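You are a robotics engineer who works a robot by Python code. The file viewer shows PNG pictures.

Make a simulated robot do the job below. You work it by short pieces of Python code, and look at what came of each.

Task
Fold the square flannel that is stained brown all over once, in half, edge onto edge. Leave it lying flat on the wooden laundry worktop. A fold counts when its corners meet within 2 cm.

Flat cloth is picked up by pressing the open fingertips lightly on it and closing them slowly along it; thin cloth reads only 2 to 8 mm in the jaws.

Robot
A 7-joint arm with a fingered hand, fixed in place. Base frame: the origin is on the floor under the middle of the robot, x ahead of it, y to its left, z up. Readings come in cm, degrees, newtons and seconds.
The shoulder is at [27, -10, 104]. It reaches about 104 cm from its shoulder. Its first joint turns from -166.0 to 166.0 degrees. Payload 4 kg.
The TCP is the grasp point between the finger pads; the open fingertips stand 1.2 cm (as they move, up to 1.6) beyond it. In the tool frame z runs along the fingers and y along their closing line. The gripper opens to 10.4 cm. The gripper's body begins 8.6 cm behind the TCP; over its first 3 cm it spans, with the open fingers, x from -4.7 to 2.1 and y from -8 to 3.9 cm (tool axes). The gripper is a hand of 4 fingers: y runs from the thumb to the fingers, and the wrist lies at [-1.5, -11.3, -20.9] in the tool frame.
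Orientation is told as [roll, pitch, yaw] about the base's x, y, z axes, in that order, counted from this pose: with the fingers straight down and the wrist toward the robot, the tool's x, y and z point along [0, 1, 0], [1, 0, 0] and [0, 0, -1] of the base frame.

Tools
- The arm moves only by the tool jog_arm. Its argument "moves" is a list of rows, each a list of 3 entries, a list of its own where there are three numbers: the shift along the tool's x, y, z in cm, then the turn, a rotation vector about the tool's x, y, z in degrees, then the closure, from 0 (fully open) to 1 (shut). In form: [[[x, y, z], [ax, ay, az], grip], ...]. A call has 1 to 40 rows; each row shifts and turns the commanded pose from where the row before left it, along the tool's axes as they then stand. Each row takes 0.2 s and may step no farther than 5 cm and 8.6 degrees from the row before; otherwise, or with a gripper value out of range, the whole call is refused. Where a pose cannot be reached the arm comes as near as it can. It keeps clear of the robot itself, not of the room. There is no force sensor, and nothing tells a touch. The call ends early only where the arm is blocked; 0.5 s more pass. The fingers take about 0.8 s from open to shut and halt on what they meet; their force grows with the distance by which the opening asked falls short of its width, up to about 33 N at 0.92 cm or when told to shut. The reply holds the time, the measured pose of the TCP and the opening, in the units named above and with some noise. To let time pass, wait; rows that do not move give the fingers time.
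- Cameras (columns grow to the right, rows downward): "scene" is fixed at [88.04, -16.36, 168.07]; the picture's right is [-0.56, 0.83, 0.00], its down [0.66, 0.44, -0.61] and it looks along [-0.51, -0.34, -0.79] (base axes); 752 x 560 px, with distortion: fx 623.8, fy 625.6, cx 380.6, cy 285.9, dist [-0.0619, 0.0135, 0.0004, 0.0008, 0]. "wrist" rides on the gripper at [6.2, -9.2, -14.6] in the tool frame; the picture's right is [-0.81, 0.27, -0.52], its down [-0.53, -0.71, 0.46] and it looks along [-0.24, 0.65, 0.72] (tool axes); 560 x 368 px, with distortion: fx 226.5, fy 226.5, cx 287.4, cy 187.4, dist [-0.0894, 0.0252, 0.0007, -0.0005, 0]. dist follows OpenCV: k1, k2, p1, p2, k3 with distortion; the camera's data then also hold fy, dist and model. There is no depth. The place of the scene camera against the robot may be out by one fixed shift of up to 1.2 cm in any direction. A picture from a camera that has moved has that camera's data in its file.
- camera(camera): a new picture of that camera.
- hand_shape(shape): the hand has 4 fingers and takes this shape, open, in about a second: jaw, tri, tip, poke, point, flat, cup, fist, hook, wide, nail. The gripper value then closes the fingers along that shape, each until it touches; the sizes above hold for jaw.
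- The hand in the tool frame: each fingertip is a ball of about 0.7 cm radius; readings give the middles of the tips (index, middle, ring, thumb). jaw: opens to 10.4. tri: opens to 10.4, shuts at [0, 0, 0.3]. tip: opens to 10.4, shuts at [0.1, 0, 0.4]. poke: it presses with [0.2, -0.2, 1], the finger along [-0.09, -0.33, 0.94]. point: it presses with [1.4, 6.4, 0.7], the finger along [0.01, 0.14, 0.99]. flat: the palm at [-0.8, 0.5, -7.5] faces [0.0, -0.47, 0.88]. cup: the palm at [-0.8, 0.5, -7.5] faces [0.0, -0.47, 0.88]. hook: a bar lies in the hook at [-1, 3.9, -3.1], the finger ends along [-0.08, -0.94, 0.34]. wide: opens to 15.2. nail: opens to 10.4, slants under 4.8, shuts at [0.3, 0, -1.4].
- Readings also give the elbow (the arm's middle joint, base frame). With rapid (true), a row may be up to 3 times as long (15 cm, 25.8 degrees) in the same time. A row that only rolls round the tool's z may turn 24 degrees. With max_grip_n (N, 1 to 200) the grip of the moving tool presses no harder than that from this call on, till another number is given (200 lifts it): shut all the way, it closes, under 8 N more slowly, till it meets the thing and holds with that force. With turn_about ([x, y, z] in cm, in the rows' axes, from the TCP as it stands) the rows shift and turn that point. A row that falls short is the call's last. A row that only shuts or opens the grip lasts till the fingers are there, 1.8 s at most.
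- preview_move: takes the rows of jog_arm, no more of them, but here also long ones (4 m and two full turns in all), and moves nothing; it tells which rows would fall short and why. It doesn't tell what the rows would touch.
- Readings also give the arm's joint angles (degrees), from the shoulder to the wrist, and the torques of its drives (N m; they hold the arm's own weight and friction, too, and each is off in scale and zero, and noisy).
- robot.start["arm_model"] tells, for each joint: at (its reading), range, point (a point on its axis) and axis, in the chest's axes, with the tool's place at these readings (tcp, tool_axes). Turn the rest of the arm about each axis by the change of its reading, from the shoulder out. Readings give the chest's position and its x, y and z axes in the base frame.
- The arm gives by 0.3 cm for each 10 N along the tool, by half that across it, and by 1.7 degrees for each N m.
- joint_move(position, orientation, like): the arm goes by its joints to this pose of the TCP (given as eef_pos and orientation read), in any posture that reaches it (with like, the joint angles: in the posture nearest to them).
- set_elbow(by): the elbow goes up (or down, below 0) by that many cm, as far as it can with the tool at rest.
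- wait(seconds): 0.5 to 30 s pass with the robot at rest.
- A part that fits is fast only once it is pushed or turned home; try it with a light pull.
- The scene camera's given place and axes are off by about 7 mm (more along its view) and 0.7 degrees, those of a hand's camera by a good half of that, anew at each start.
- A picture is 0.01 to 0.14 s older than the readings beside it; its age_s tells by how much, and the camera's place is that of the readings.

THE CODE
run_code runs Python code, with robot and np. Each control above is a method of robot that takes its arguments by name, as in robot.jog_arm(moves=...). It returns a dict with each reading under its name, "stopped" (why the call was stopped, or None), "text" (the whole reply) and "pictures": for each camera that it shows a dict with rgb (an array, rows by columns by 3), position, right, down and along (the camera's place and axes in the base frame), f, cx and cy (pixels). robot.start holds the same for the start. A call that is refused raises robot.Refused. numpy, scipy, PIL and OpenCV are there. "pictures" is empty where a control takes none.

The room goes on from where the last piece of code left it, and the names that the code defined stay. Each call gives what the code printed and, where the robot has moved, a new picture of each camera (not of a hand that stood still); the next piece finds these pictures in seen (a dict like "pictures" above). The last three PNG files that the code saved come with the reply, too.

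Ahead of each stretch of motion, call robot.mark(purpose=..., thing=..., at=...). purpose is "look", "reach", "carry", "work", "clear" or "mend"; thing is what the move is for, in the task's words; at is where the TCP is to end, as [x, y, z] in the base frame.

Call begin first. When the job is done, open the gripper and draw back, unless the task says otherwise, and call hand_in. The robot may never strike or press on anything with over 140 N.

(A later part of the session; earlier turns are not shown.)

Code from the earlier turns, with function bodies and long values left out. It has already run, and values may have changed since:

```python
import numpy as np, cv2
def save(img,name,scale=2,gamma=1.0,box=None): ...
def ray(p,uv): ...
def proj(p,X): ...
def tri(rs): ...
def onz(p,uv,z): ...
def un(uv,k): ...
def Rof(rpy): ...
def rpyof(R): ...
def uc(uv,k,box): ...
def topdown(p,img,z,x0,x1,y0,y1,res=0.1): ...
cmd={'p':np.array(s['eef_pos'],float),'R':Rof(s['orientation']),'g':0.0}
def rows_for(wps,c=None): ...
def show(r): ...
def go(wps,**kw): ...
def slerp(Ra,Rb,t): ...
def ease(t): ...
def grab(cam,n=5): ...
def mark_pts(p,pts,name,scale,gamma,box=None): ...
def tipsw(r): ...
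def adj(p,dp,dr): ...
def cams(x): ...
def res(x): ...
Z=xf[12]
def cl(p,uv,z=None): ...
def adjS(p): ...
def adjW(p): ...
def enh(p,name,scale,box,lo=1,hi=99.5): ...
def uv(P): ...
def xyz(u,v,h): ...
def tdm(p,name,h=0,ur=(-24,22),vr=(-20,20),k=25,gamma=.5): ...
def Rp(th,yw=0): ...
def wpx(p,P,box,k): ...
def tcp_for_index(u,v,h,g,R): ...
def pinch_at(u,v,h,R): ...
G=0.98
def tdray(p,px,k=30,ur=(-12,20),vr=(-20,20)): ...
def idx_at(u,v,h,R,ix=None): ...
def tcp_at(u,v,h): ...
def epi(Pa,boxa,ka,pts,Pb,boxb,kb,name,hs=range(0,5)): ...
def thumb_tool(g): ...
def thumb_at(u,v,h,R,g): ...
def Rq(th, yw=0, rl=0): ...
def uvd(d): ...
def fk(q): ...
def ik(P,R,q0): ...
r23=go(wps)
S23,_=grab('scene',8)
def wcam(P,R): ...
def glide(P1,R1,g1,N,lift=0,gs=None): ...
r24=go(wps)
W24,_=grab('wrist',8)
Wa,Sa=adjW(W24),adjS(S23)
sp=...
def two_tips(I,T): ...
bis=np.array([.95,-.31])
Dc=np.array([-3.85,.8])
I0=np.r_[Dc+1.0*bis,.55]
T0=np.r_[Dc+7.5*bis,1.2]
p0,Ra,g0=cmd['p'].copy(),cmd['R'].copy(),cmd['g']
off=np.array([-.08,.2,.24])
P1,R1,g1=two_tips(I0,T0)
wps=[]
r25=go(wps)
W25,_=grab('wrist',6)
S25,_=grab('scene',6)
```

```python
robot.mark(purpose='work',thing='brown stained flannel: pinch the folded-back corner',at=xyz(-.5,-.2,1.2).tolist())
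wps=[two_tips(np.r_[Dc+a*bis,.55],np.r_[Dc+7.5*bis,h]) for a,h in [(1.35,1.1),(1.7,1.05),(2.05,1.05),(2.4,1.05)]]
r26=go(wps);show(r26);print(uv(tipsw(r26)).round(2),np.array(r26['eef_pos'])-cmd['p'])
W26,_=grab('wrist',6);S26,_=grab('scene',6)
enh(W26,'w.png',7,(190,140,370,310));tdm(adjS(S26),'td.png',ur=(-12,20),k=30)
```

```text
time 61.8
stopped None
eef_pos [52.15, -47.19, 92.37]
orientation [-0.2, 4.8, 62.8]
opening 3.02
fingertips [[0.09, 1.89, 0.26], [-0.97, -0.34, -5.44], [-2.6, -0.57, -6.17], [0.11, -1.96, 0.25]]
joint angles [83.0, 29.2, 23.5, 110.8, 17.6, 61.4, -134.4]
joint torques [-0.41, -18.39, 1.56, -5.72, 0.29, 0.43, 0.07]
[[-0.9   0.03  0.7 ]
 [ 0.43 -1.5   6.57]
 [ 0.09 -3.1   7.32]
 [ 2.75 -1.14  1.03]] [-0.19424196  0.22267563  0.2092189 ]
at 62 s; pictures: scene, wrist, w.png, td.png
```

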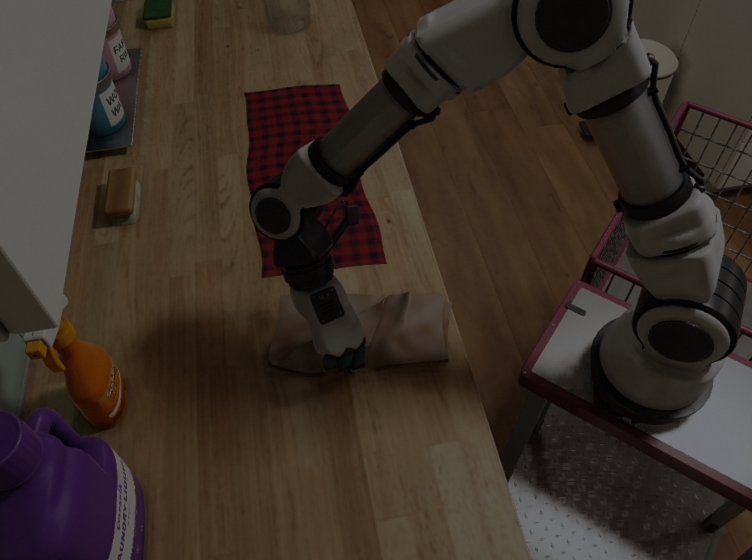

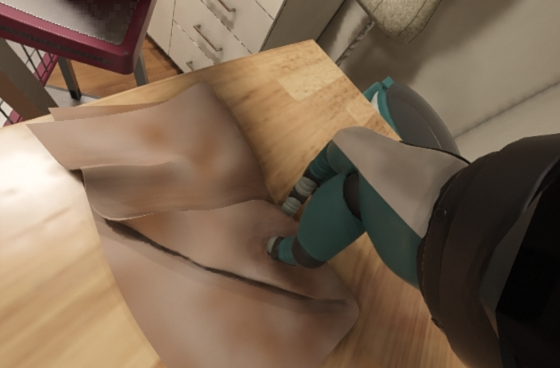

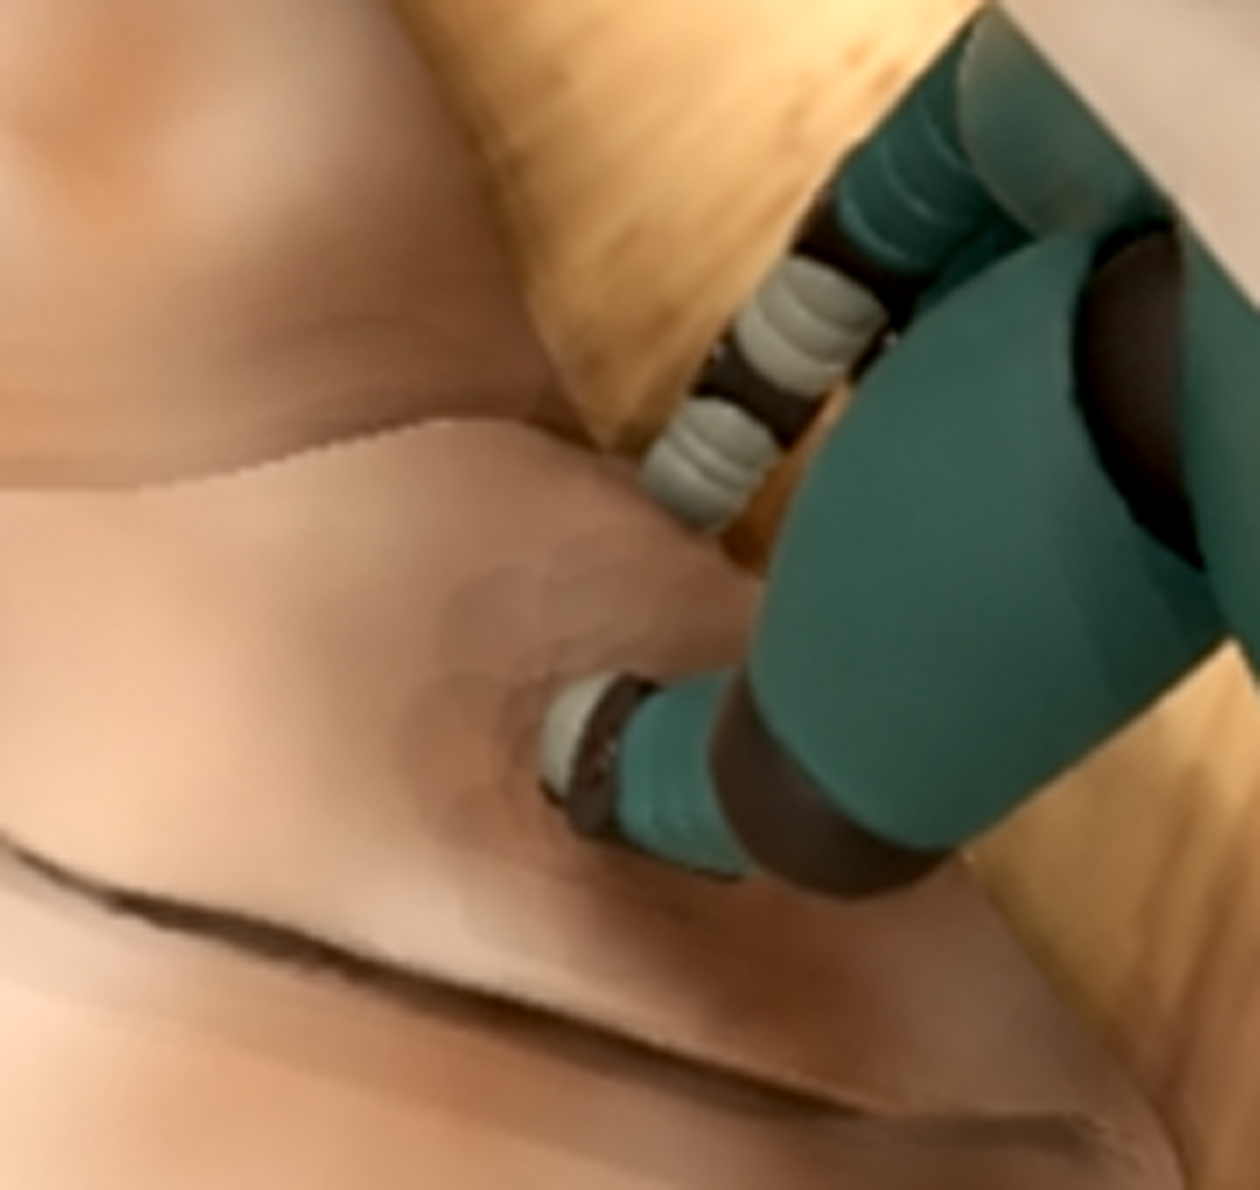

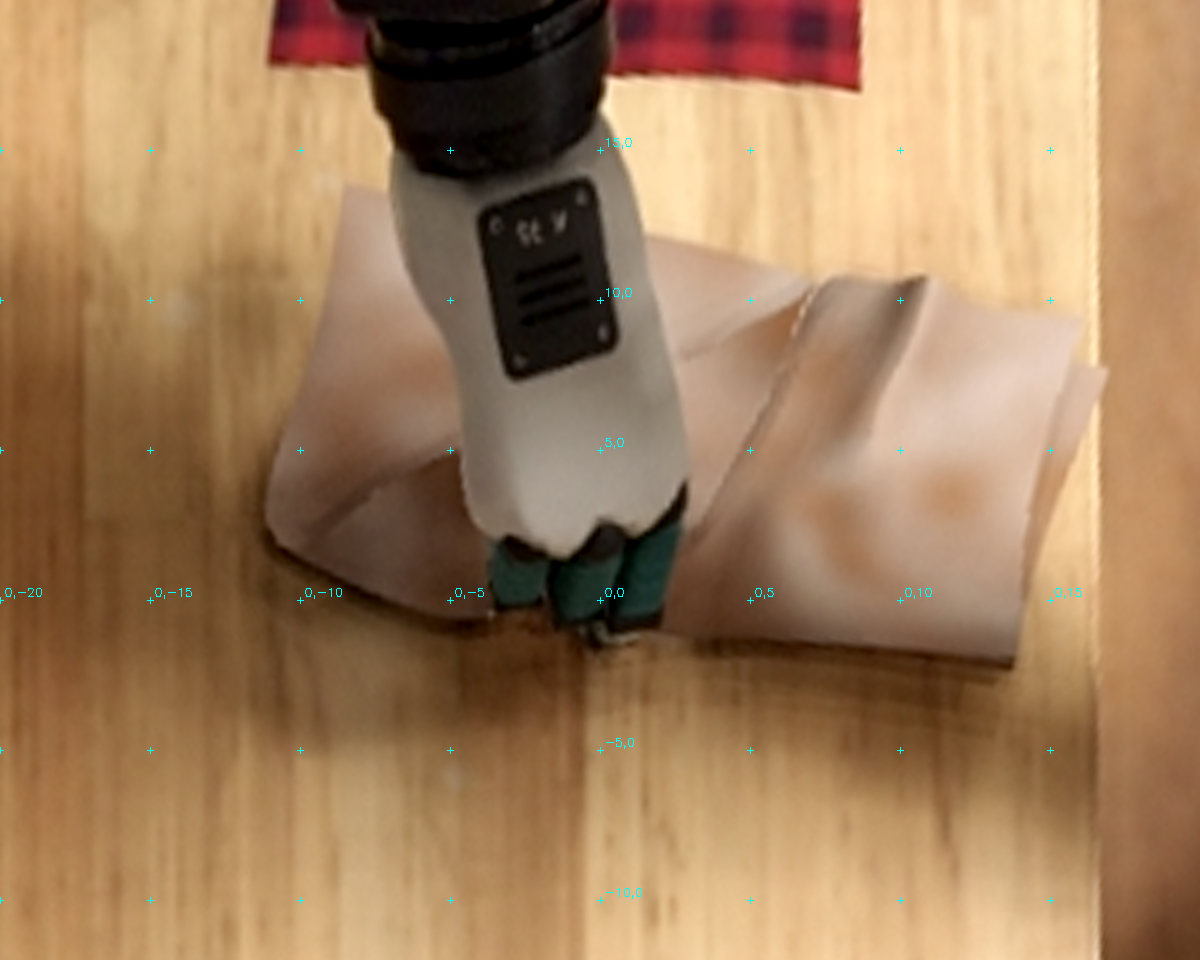

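```python
Wa=adjW(W26);Rk=Rof(r26['orientation']);pk=np.array(r26['eef_pos'])
print(wpx(Wa,tipsw(r26)[[0,3]],(190,140),7))
for q in [(450,418),(520,425),(600,462),(660,498),(700,528),(760,575)]:
    print(q,[uv(onz(Wa,uc(q,7,(190,140)),Z+hh))[:2].round(1).tolist() for hh in (0,1,1.5,2,2.5,3)])
W26b,_=grab('wrist',6);S26,_=grab('scene',10)
enh(W26b,'w.png',12,(235,170,335,270));enh(S26,'s.png',12,(290,325,400,400))
```

```text
[[678. 494.]
 [581. 765.]]
(450, 418) [[0.3, 2.6], [0.9, 2.6], [1.2, 2.6], [1.5, 2.6], [1.8, 2.6], [2.1, 2.6]]
(520, 425) [[-0.3, 2.0], [0.3, 2.0], [0.6, 2.0], [0.9, 2.0], [1.3, 2.1], [1.6, 2.1]]
(600, 462) [[-0.8, 0.9], [-0.2, 1.0], [0.2, 1.1], [0.5, 1.1], [0.8, 1.2], [1.2, 1.2]]
(660, 498) [[-1.2, 0.1], [-0.5, 0.2], [-0.1, 0.3], [0.2, 0.3], [0.6, 0.4], [0.9, 0.5]]
(700, 528) [[-1.3, -0.6], [-0.6, -0.4], [-0.2, -0.3], [0.1, -0.2], [0.5, -0.1], [0.8, -0.0]]
(760, 575) [[-1.5, -1.6], [-0.8, -1.4], [-0.4, -1.2], [-0.1, -1.1], [0.3, -1.0], [0.6, -0.9]]
at 62 s; pictures: w.png, s.png
```

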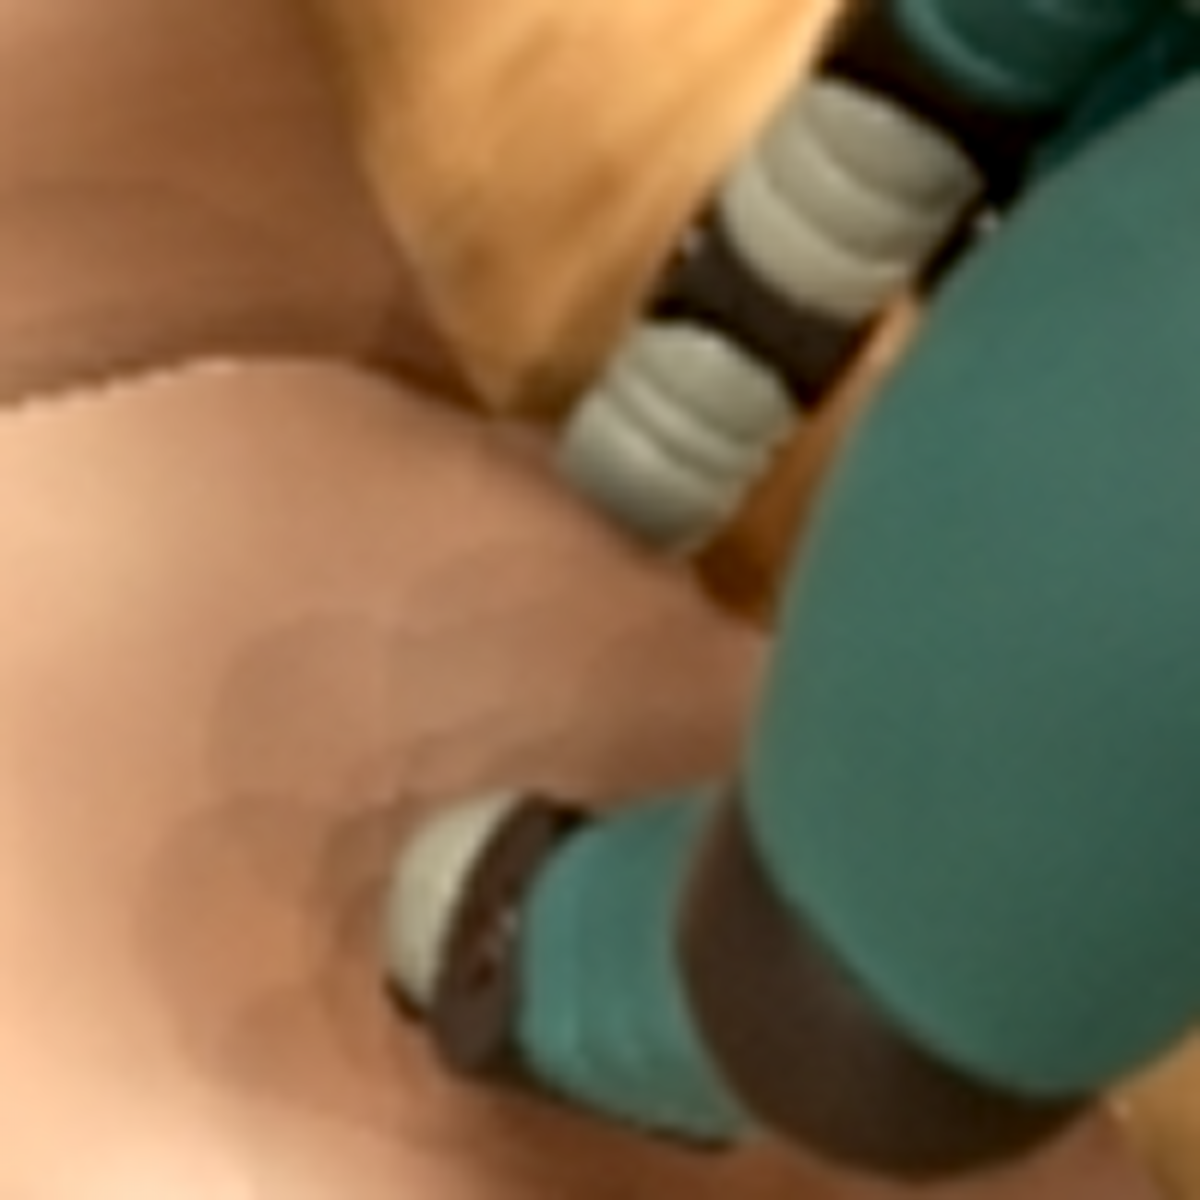

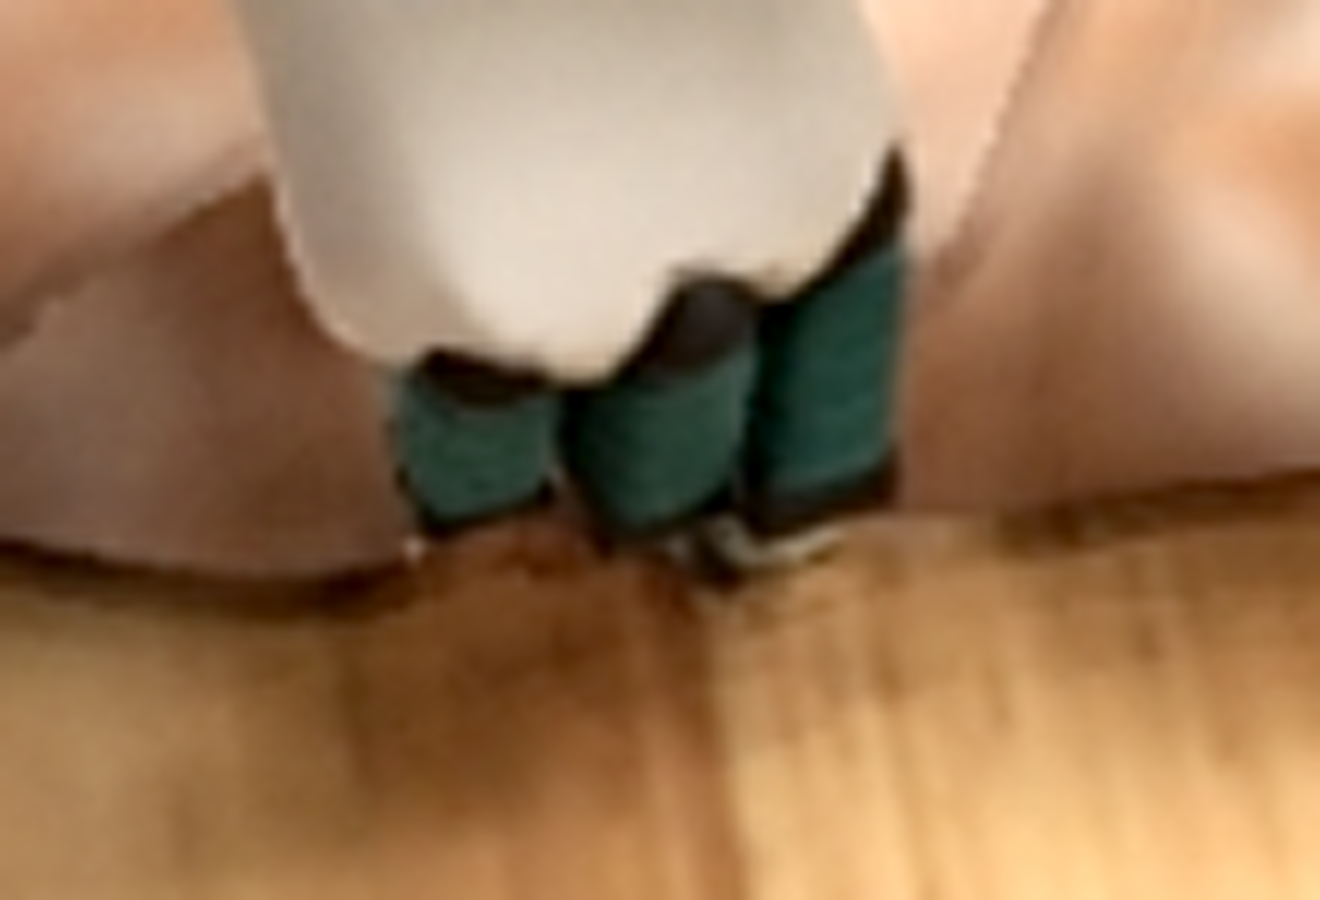

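```python
off=np.array([-.17,.21,.24])
seq=[((-.95,.05,.55),(2.45,-1.05,1.12)),((-1.0,.07,.55),(2.0,-.9,1.18)),((-1.05,.08,.55),(1.55,-.76,1.2)),((-1.1,.1,.55),(1.1,-.62,1.2)),((-1.15,.12,.56),(.65,-.47,1.13)),((-1.15,.12,.6),(.3,-.35,1.05))]
wps=[two_tips(I,T) for I,T in seq]
wps[-1]=(wps[-1][0],wps[-1][1],.98)
for w in wps: print(uv(w[0]+off).round(2),rpyof(w[1]).round(1),round(w[2],3))
r27=go(wps,max_grip_n=6);show(r27);print(uv(tipsw(r27)).round(2),np.array(r27['eef_pos'])-cmd['p'])
W27,_=grab('wrist',6);S27,_=grab('scene',6)
enh(W27,'w.png',8,(200,150,360,300));tdm(adjS(S27),'td.png',ur=(-12,20),k=30)
```

```text
[ 0.65 -0.49  1.18] [-0.   7.5 62.7] 0.789
[ 0.39 -0.4   1.2 ] [ 0.   9.5 62.7] 0.827
[ 0.13 -0.32  1.21] [ 0.  11.3 62.6] 0.866
[-0.13 -0.24  1.2 ] [ 0.  13.3 62.9] 0.905
[-0.38 -0.15  1.17] [ 0.  13.8 62.9] 0.946
[-0.53 -0.1   1.16] [-0.  12.8 62.7] 0.98
time 63.5
stopped None
eef_pos [52.83, -45.99, 92.43]
orientation [-0.1, 13.2, 62.7]
opening 0.44
fingertips [[0.07, 0.76, 0.25], [-0.77, -0.28, -4.99], [-2.5, -0.8, -5.78], [0.07, -0.82, 0.27]]
joint angles [78.5, 25.0, 22.5, 115.4, 14.0, 54.1, -129.3]
joint torques [-0.21, -17.12, 1.28, -5.95, 0.35, 0.46, 0.02]
[[-1.12  0.02  0.76]
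 [-1.55 -0.72  6.1 ]
 [-1.77 -2.46  6.99]
 [ 0.35 -0.46  1.1 ]] [-0.08930142  0.06742394  0.25449127]
at 63 s; pictures: scene, wrist, w.png, td.png
```

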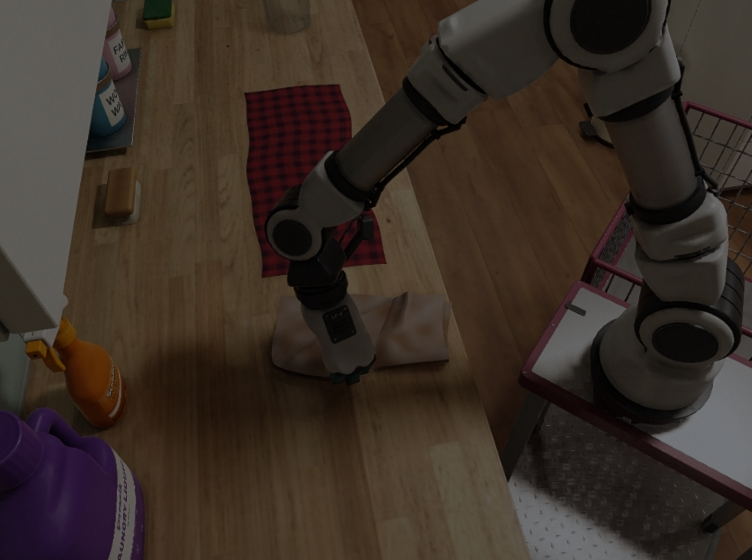

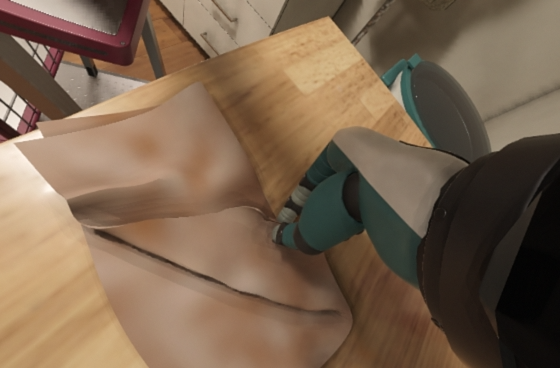

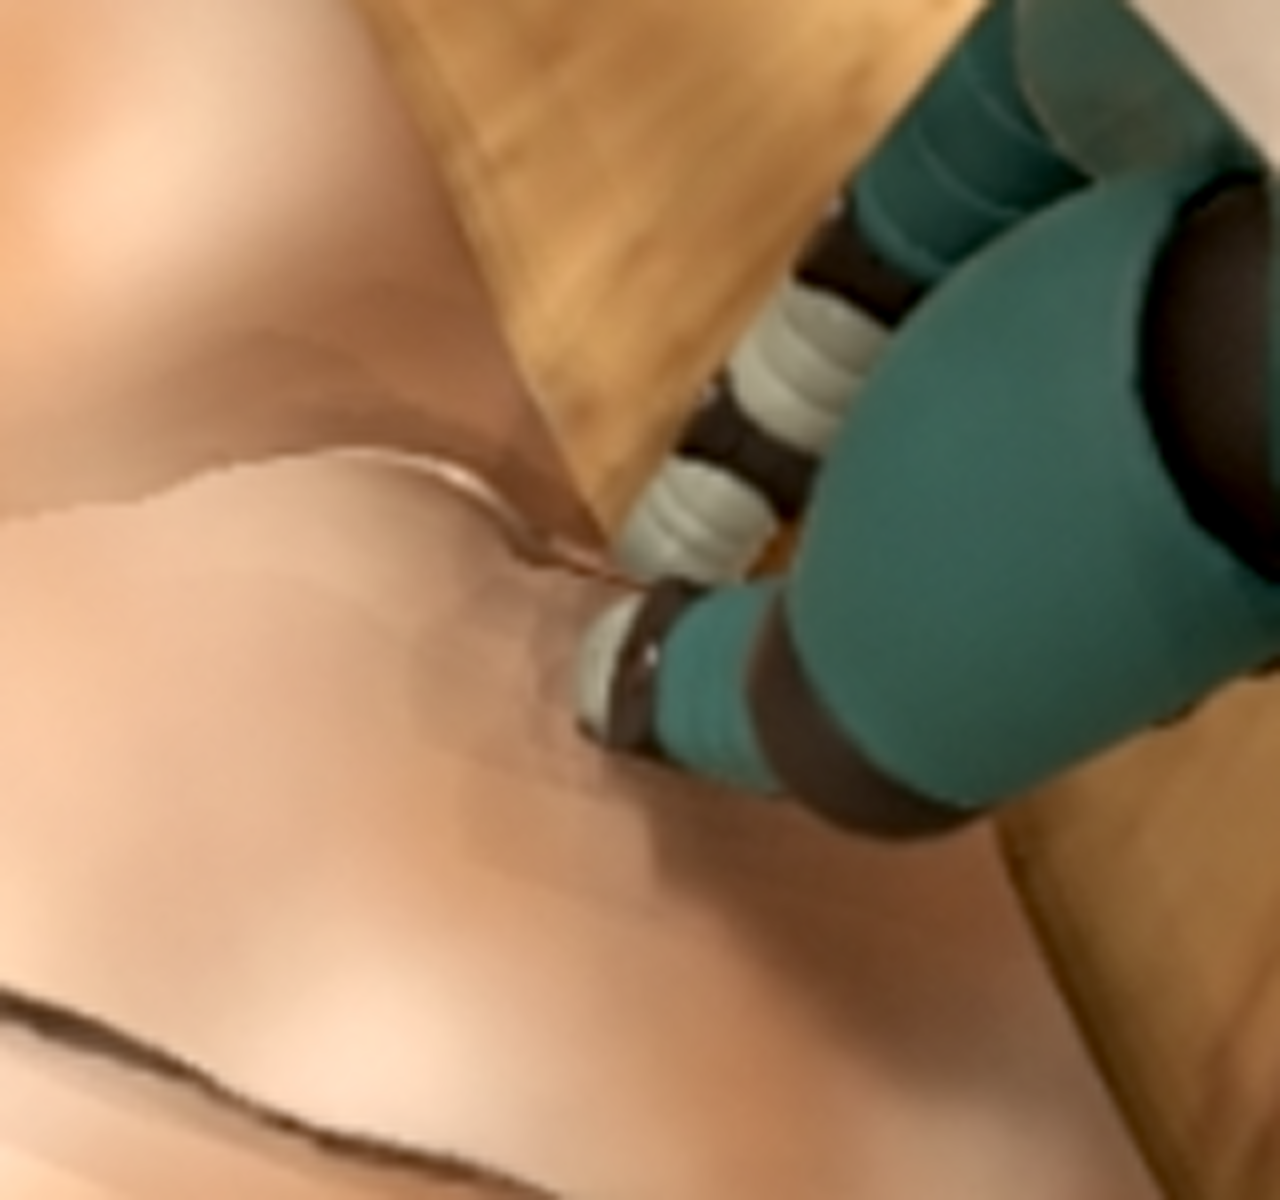

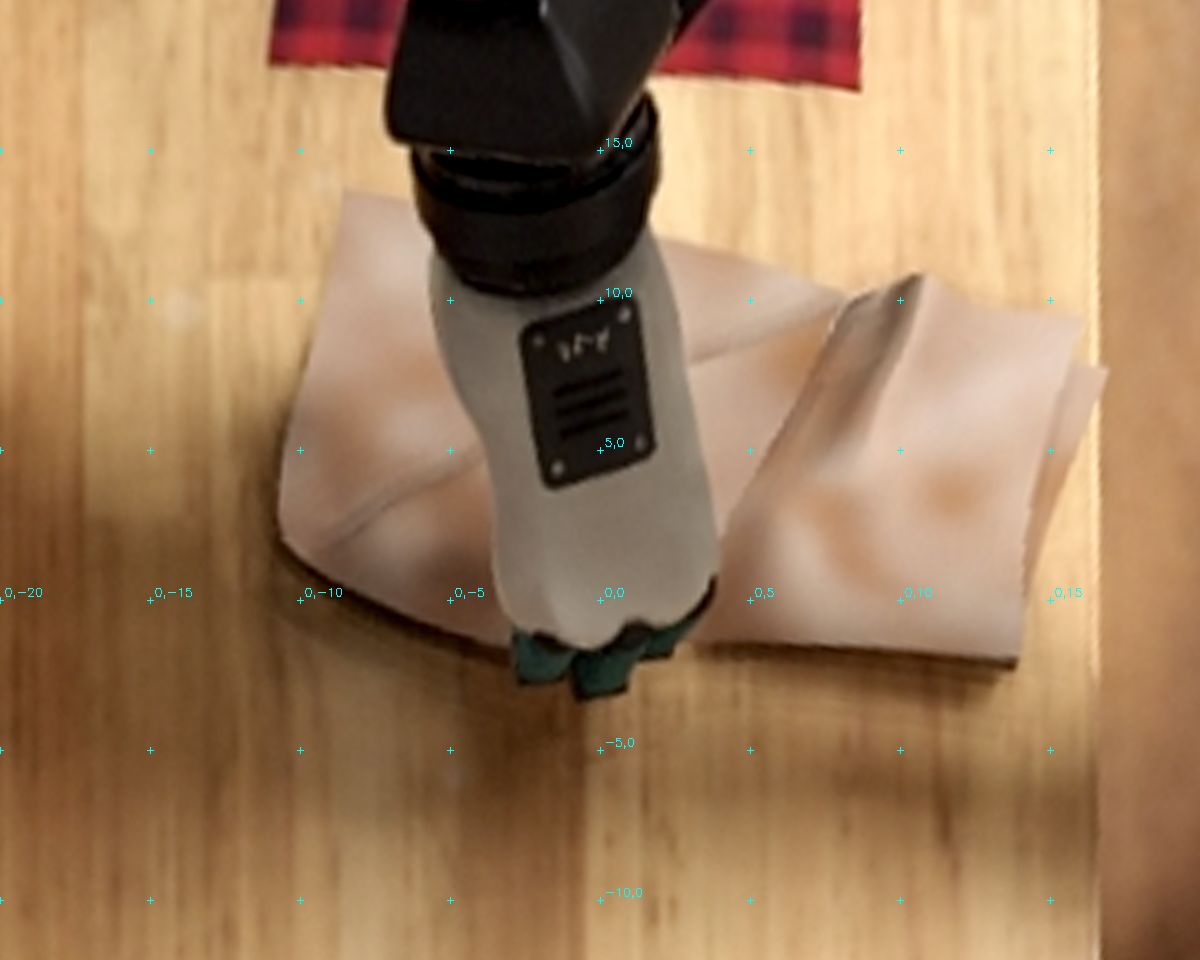

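```python
off=np.array(r27['eef_pos'])-cmd['p'];PIN=np.array([.07,-.03,.26])
P0=uv(np.array(r27['eef_pos'])+cmd['R']@PIN);print(P0)
dr=np.array([.87,-.49])
def arc(sv,h,th,yw,g=G,lat=0): 
    q=P0[:2]+dr*sv+lat*np.array([.49,.87]);R=Rq(th,yw);return (pinch_at(q[0],q[1],h,R),R,g)
robot.mark(purpose='work',thing='brown stained flannel: turn the corner over onto its mate',at=xyz(9.3,-5.6,2).tolist())
wps=[arc(*a) for a in [(0,1.25,13,18),(.05,1.9,13,18),(.25,2.8,12,19),(.6,3.8,10,20),(1.2,4.7,8,21),(2,5.4,5,22),(2.7,5.85,3,23),(3.1,6.05,2,24)]]
r28=go(wps);show(r28)
W28,_=grab('wrist',6);S28,_=grab('scene',6)
enh(W28,'w.png',3,(0,0,560,368));tdm(adjS(S28),'td.png',ur=(-12,20),k=30)
```

```text
[-0.3847296  -0.21962471  0.92744523]
time 65.6
stopped None
eef_pos [51.95, -48.78, 97.41]
orientation [0.1, 2.2, 68.9]
opening 0.39
fingertips [[0.07, 0.76, 0.25], [-0.78, -0.2, -5.85], [-2.5, -0.46, -6.57], [0.01, -0.71, 0.32]]
joint angles [83.5, 28.3, 23.8, 103.4, 16.0, 73.9, -136.6]
joint torques [0.41, -18.81, 1.53, -6.79, 0.46, 0.47, 0.03]
at 67 s; pictures: scene, wrist, w.png, td.png
```

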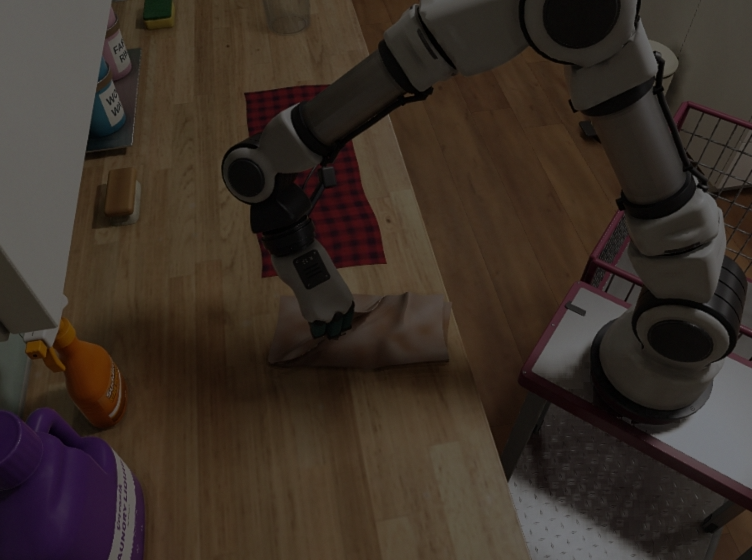

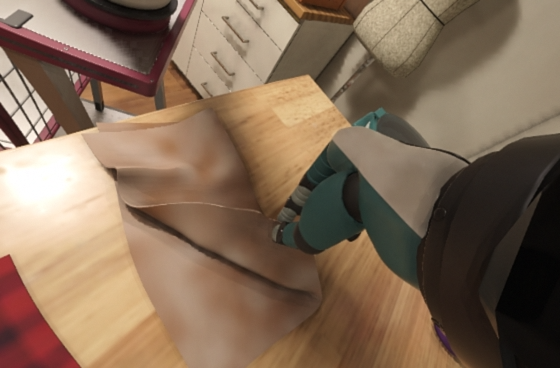

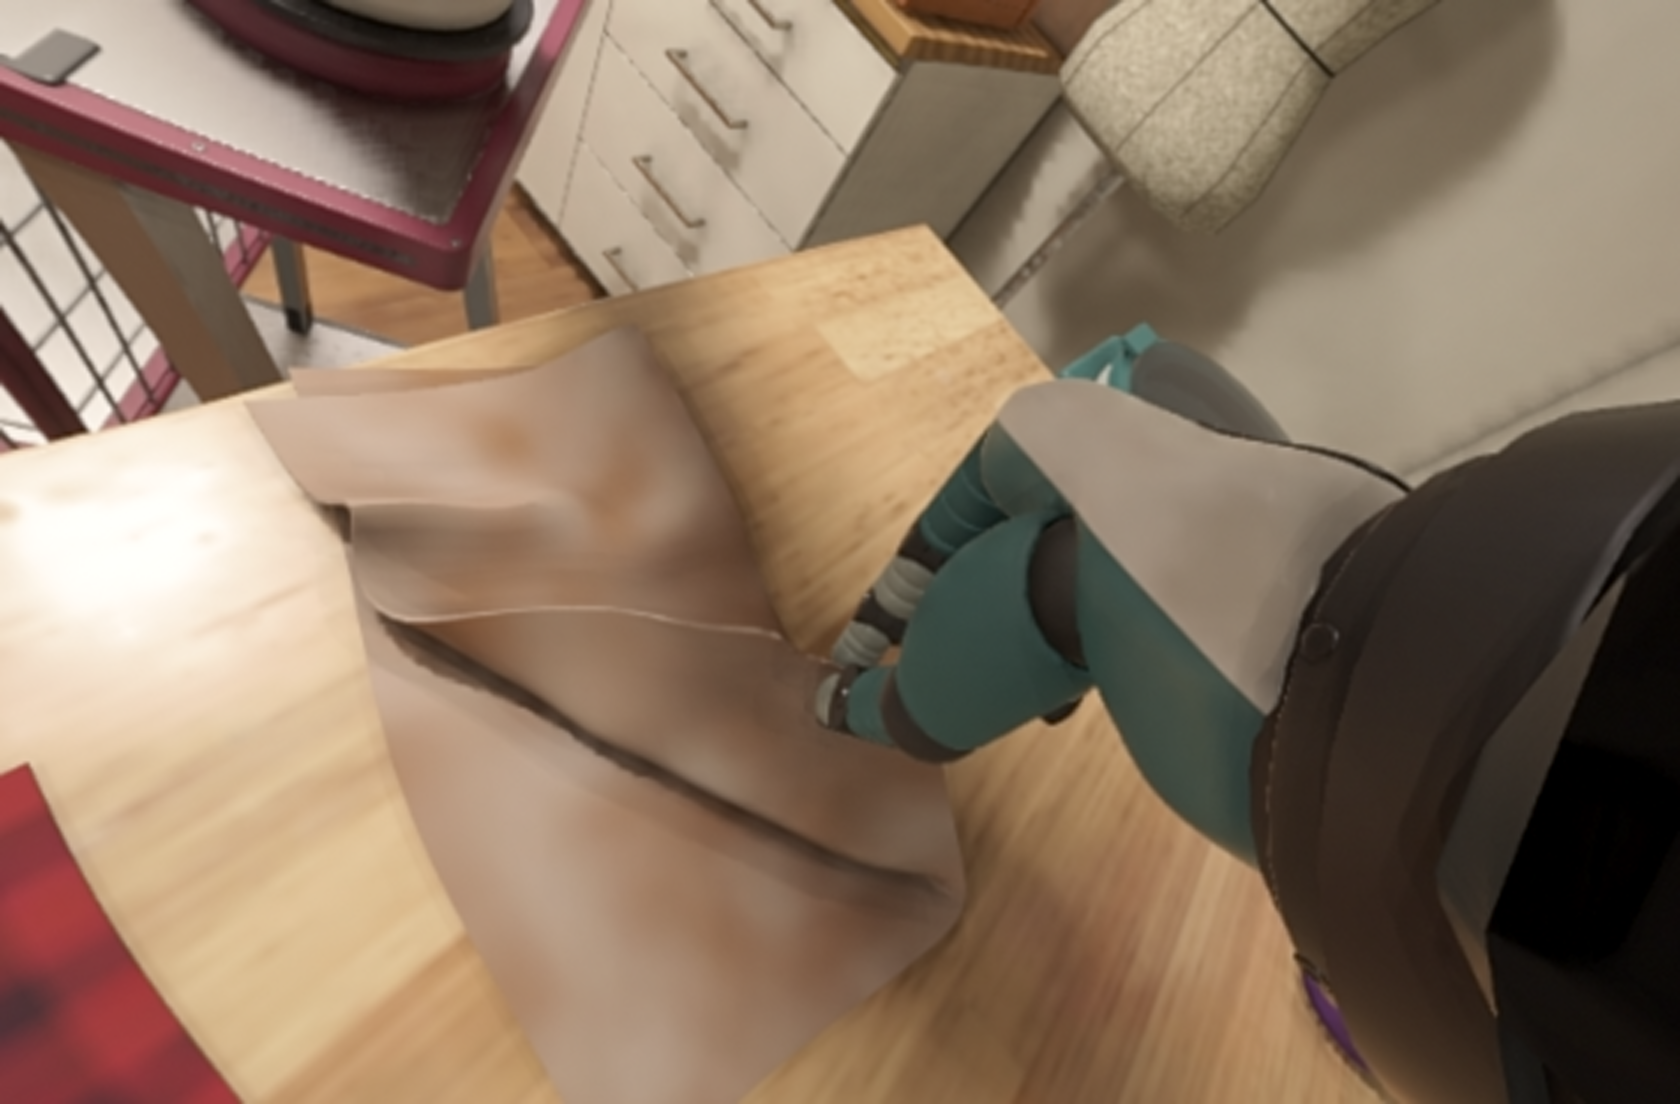

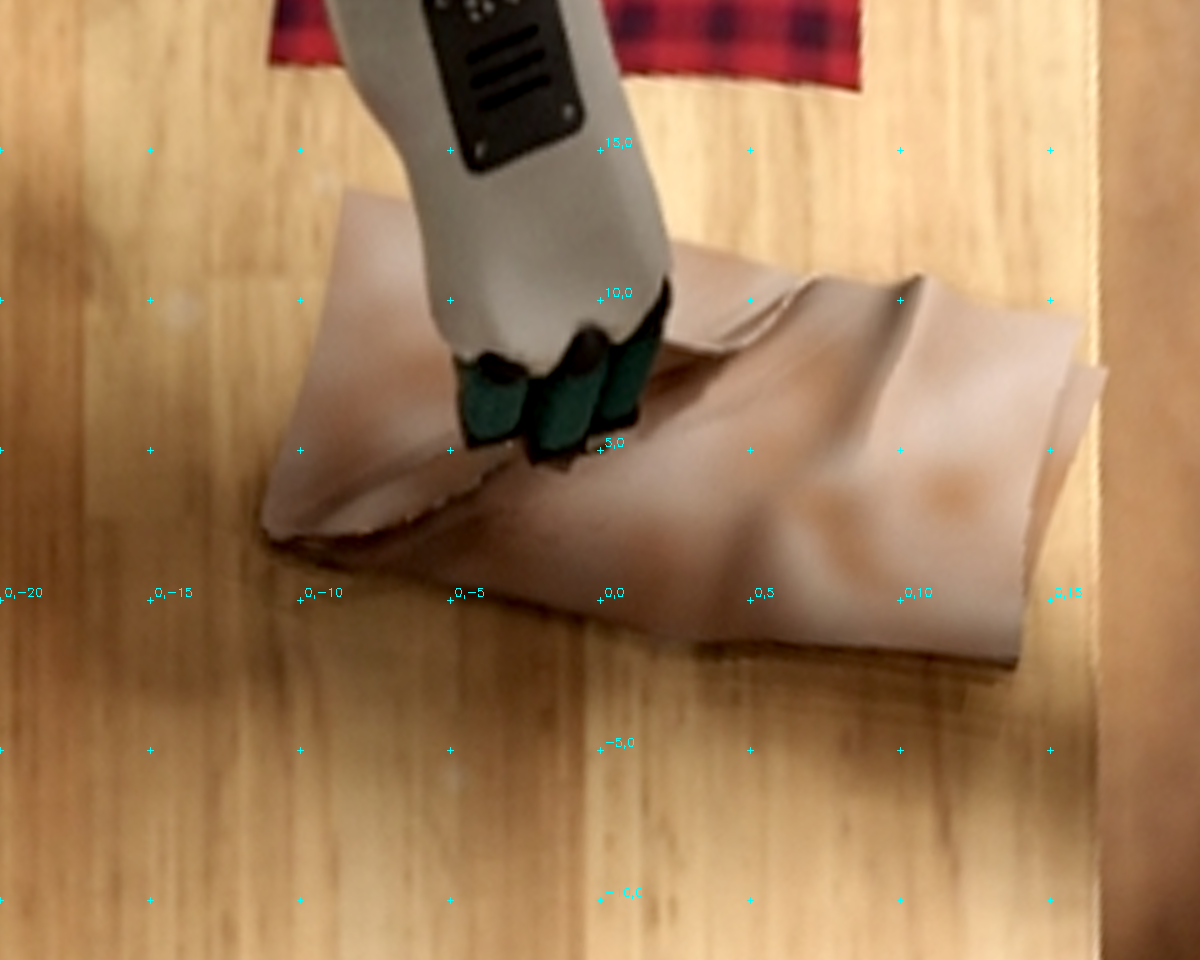

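```python
wps=[arc(*a) for a in [(3.6,6.25,1,24),(4.7,6.5,-2,25),(6.2,6.6,-5,26),(7.8,6.15,-9,27),(9.2,5.3,-12,28),(10.2,4.3,-15,29),(10.7,3.6,-16,29),(10.85,3.3,-16,29)]]
r29=go(wps);show(r29);print(uv(np.array(r29['eef_pos'])+cmd['R']@PIN))
W29,_=grab('wrist',6);S29,_=grab('scene',6)
enh(W29,'w.png',4,(60,100,400,368));tdm(adjS(S29),'td.png',ur=(-12,20),k=30)
```

```text
time 68.7
stopped None
eef_pos [49.86, -56.4, 94.65]
orientation [-0.1, -16.0, 73.6]
opening 0.39
fingertips [[0.07, 0.76, 0.25], [-0.78, -0.2, -5.85], [-2.5, -0.46, -6.57], [0.01, -0.71, 0.32]]
joint angles [87.1, 47.1, 23.4, 81.5, 15.8, 95.7, -142.2]
joint torques [-0.5, -24.34, 2.71, -6.53, 0.49, 0.68, 0.05]
[ 8.94412034 -5.48180755  3.13607919]
at 69 s; pictures: scene, wrist, w.png, td.png
```

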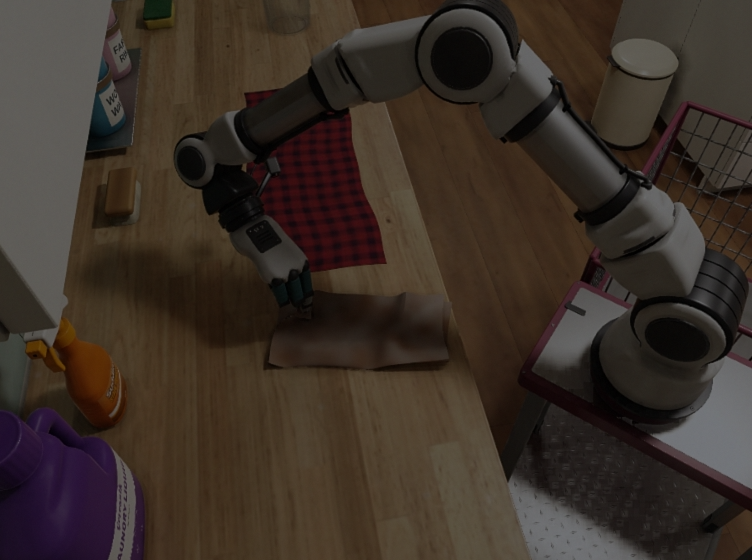

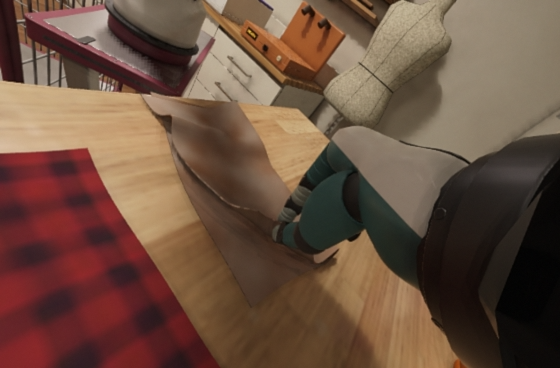

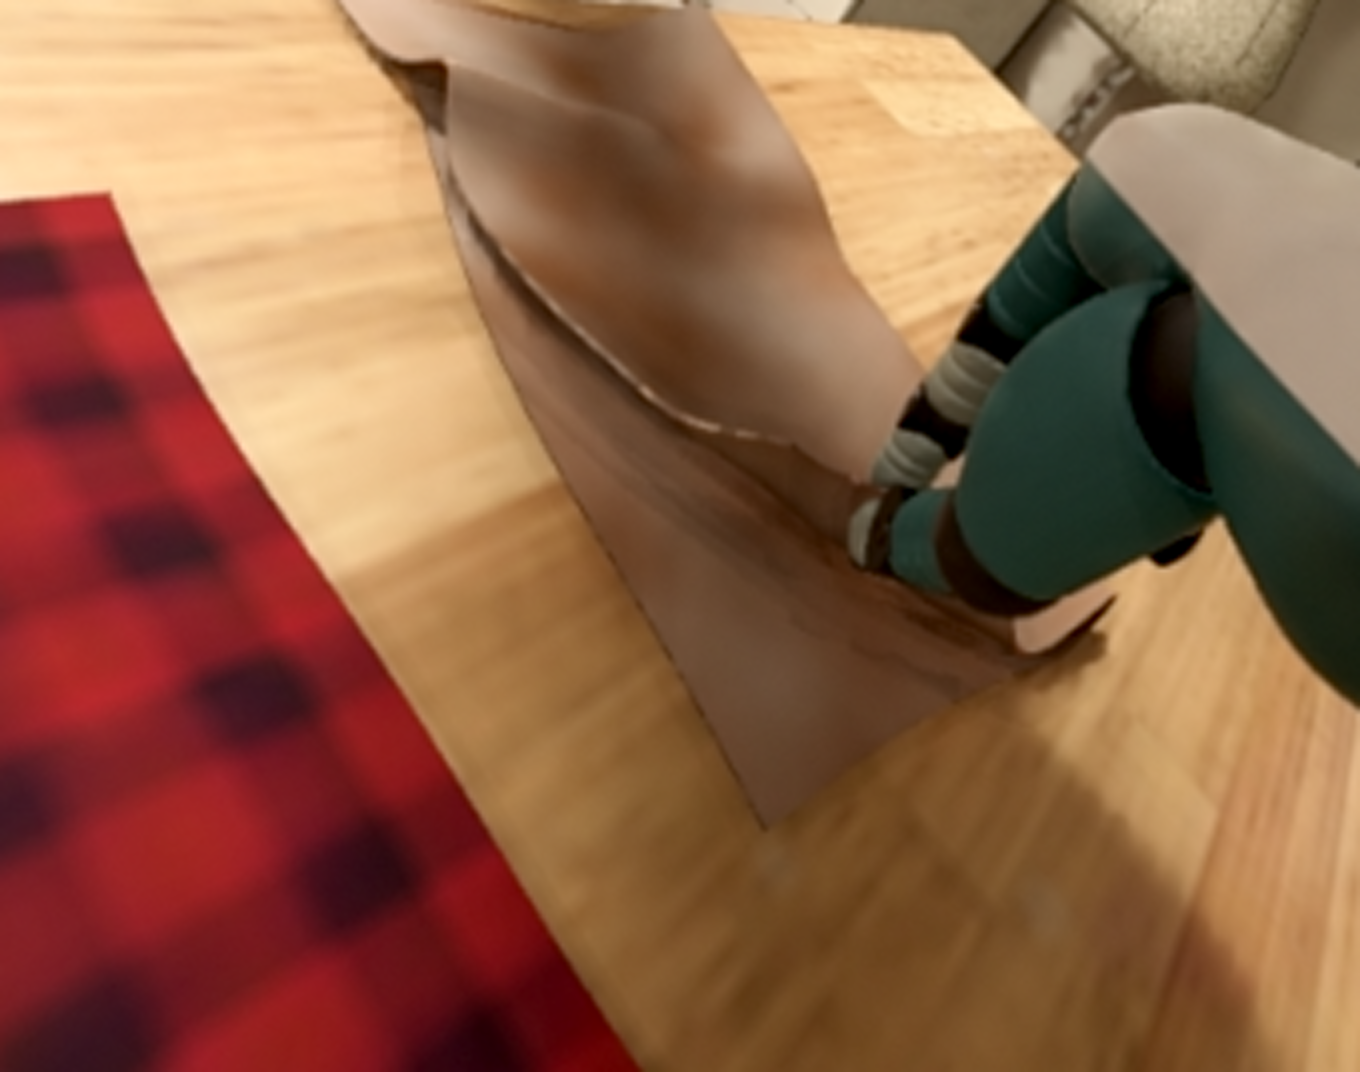

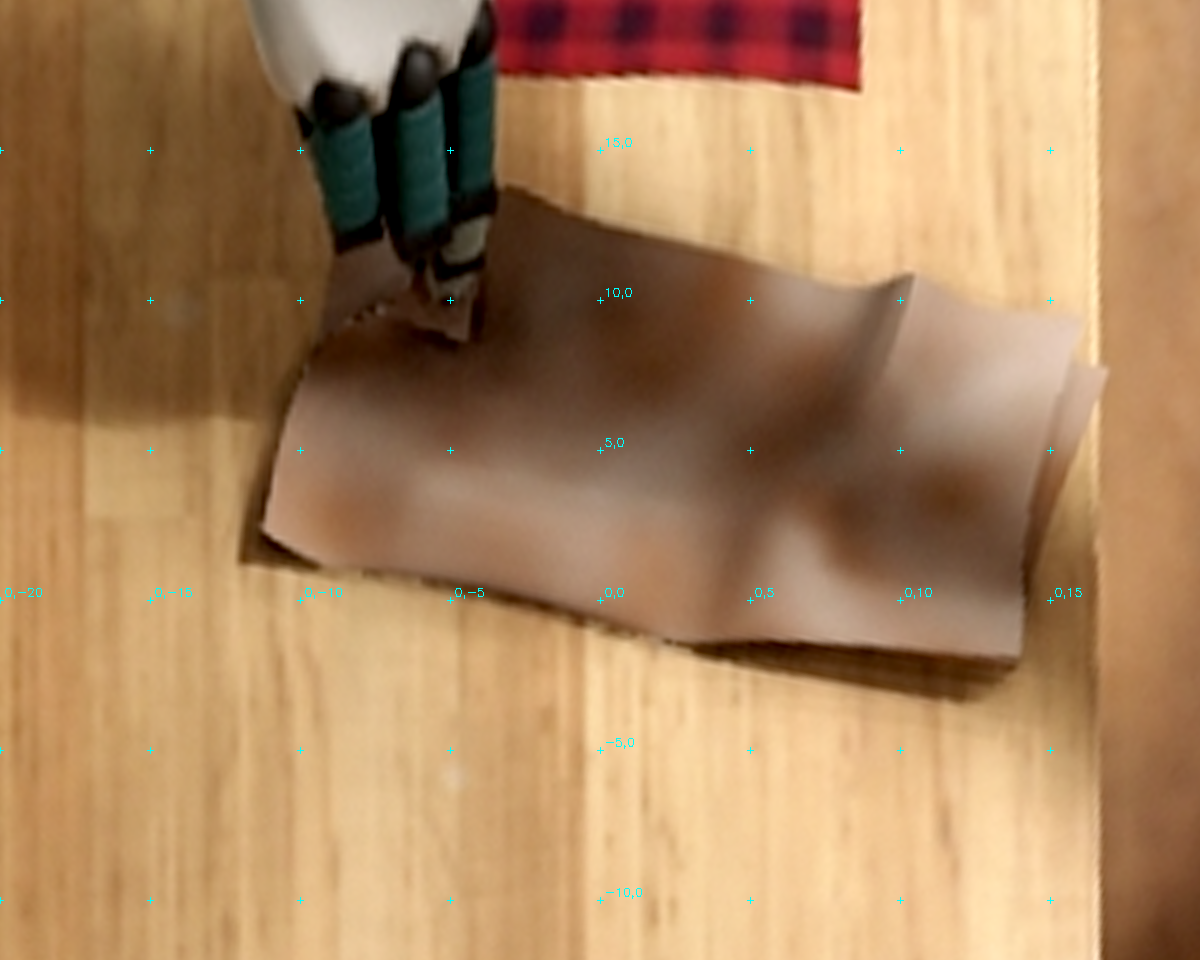

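```python
off=np.array(r29['eef_pos'])-cmd['p'];print(off)
wps=[arc(*a) for a in [(11.05,2.95,-16,29),(11.45,2.55,-16,29),(11.75,2.25,-16,29),(11.9,2.1,-16,29)]]
r30=go(wps)
robot.mark(purpose='clear',thing='brown stained flannel',at=xyz(10.5,-6.3,8).tolist())
wps=[arc(*a) for a in [(11.95,2.2,-16,29,.90),(12.0,2.4,-16,29,.80),(12.05,2.75,-15,29,.70),(12.15,3.5,-14,28,.62),(12.3,4.8,-12,26,.58),(12.4,6.3,-10,23,.58),(12.4,7.5,-8,20,.58),(12.4,8,-7,19,.58)]]
r31=go(wps);show(r31)
W31,_=grab('wrist',6);S31,_=grab('scene',8)
enh(W31,'w.png',4,(60,80,400,348));tdm(adjS(S31),'td.png',ur=(-12,20),k=30)
```

```text
[-0.04893095  0.18388858  0.09057047]
time 71.9
stopped None
eef_pos [49.42, -57.95, 99.6]
orientation [-0.1, -6.7, 63.6]
opening 4.41
fingertips [[-0.01, 2.92, 0.41], [-0.88, -0.42, -4.74], [-2.47, -0.71, -5.45], [0.06, -3.01, 0.29]]
joint angles [87.9, 38.8, 21.8, 83.9, 18.3, 89.7, -135.8]
joint torques [-0.68, -21.54, 1.9, -6.88, 0.46, 0.67, 0.1]
at 72 s; pictures: scene, wrist, w.png, td.png
```

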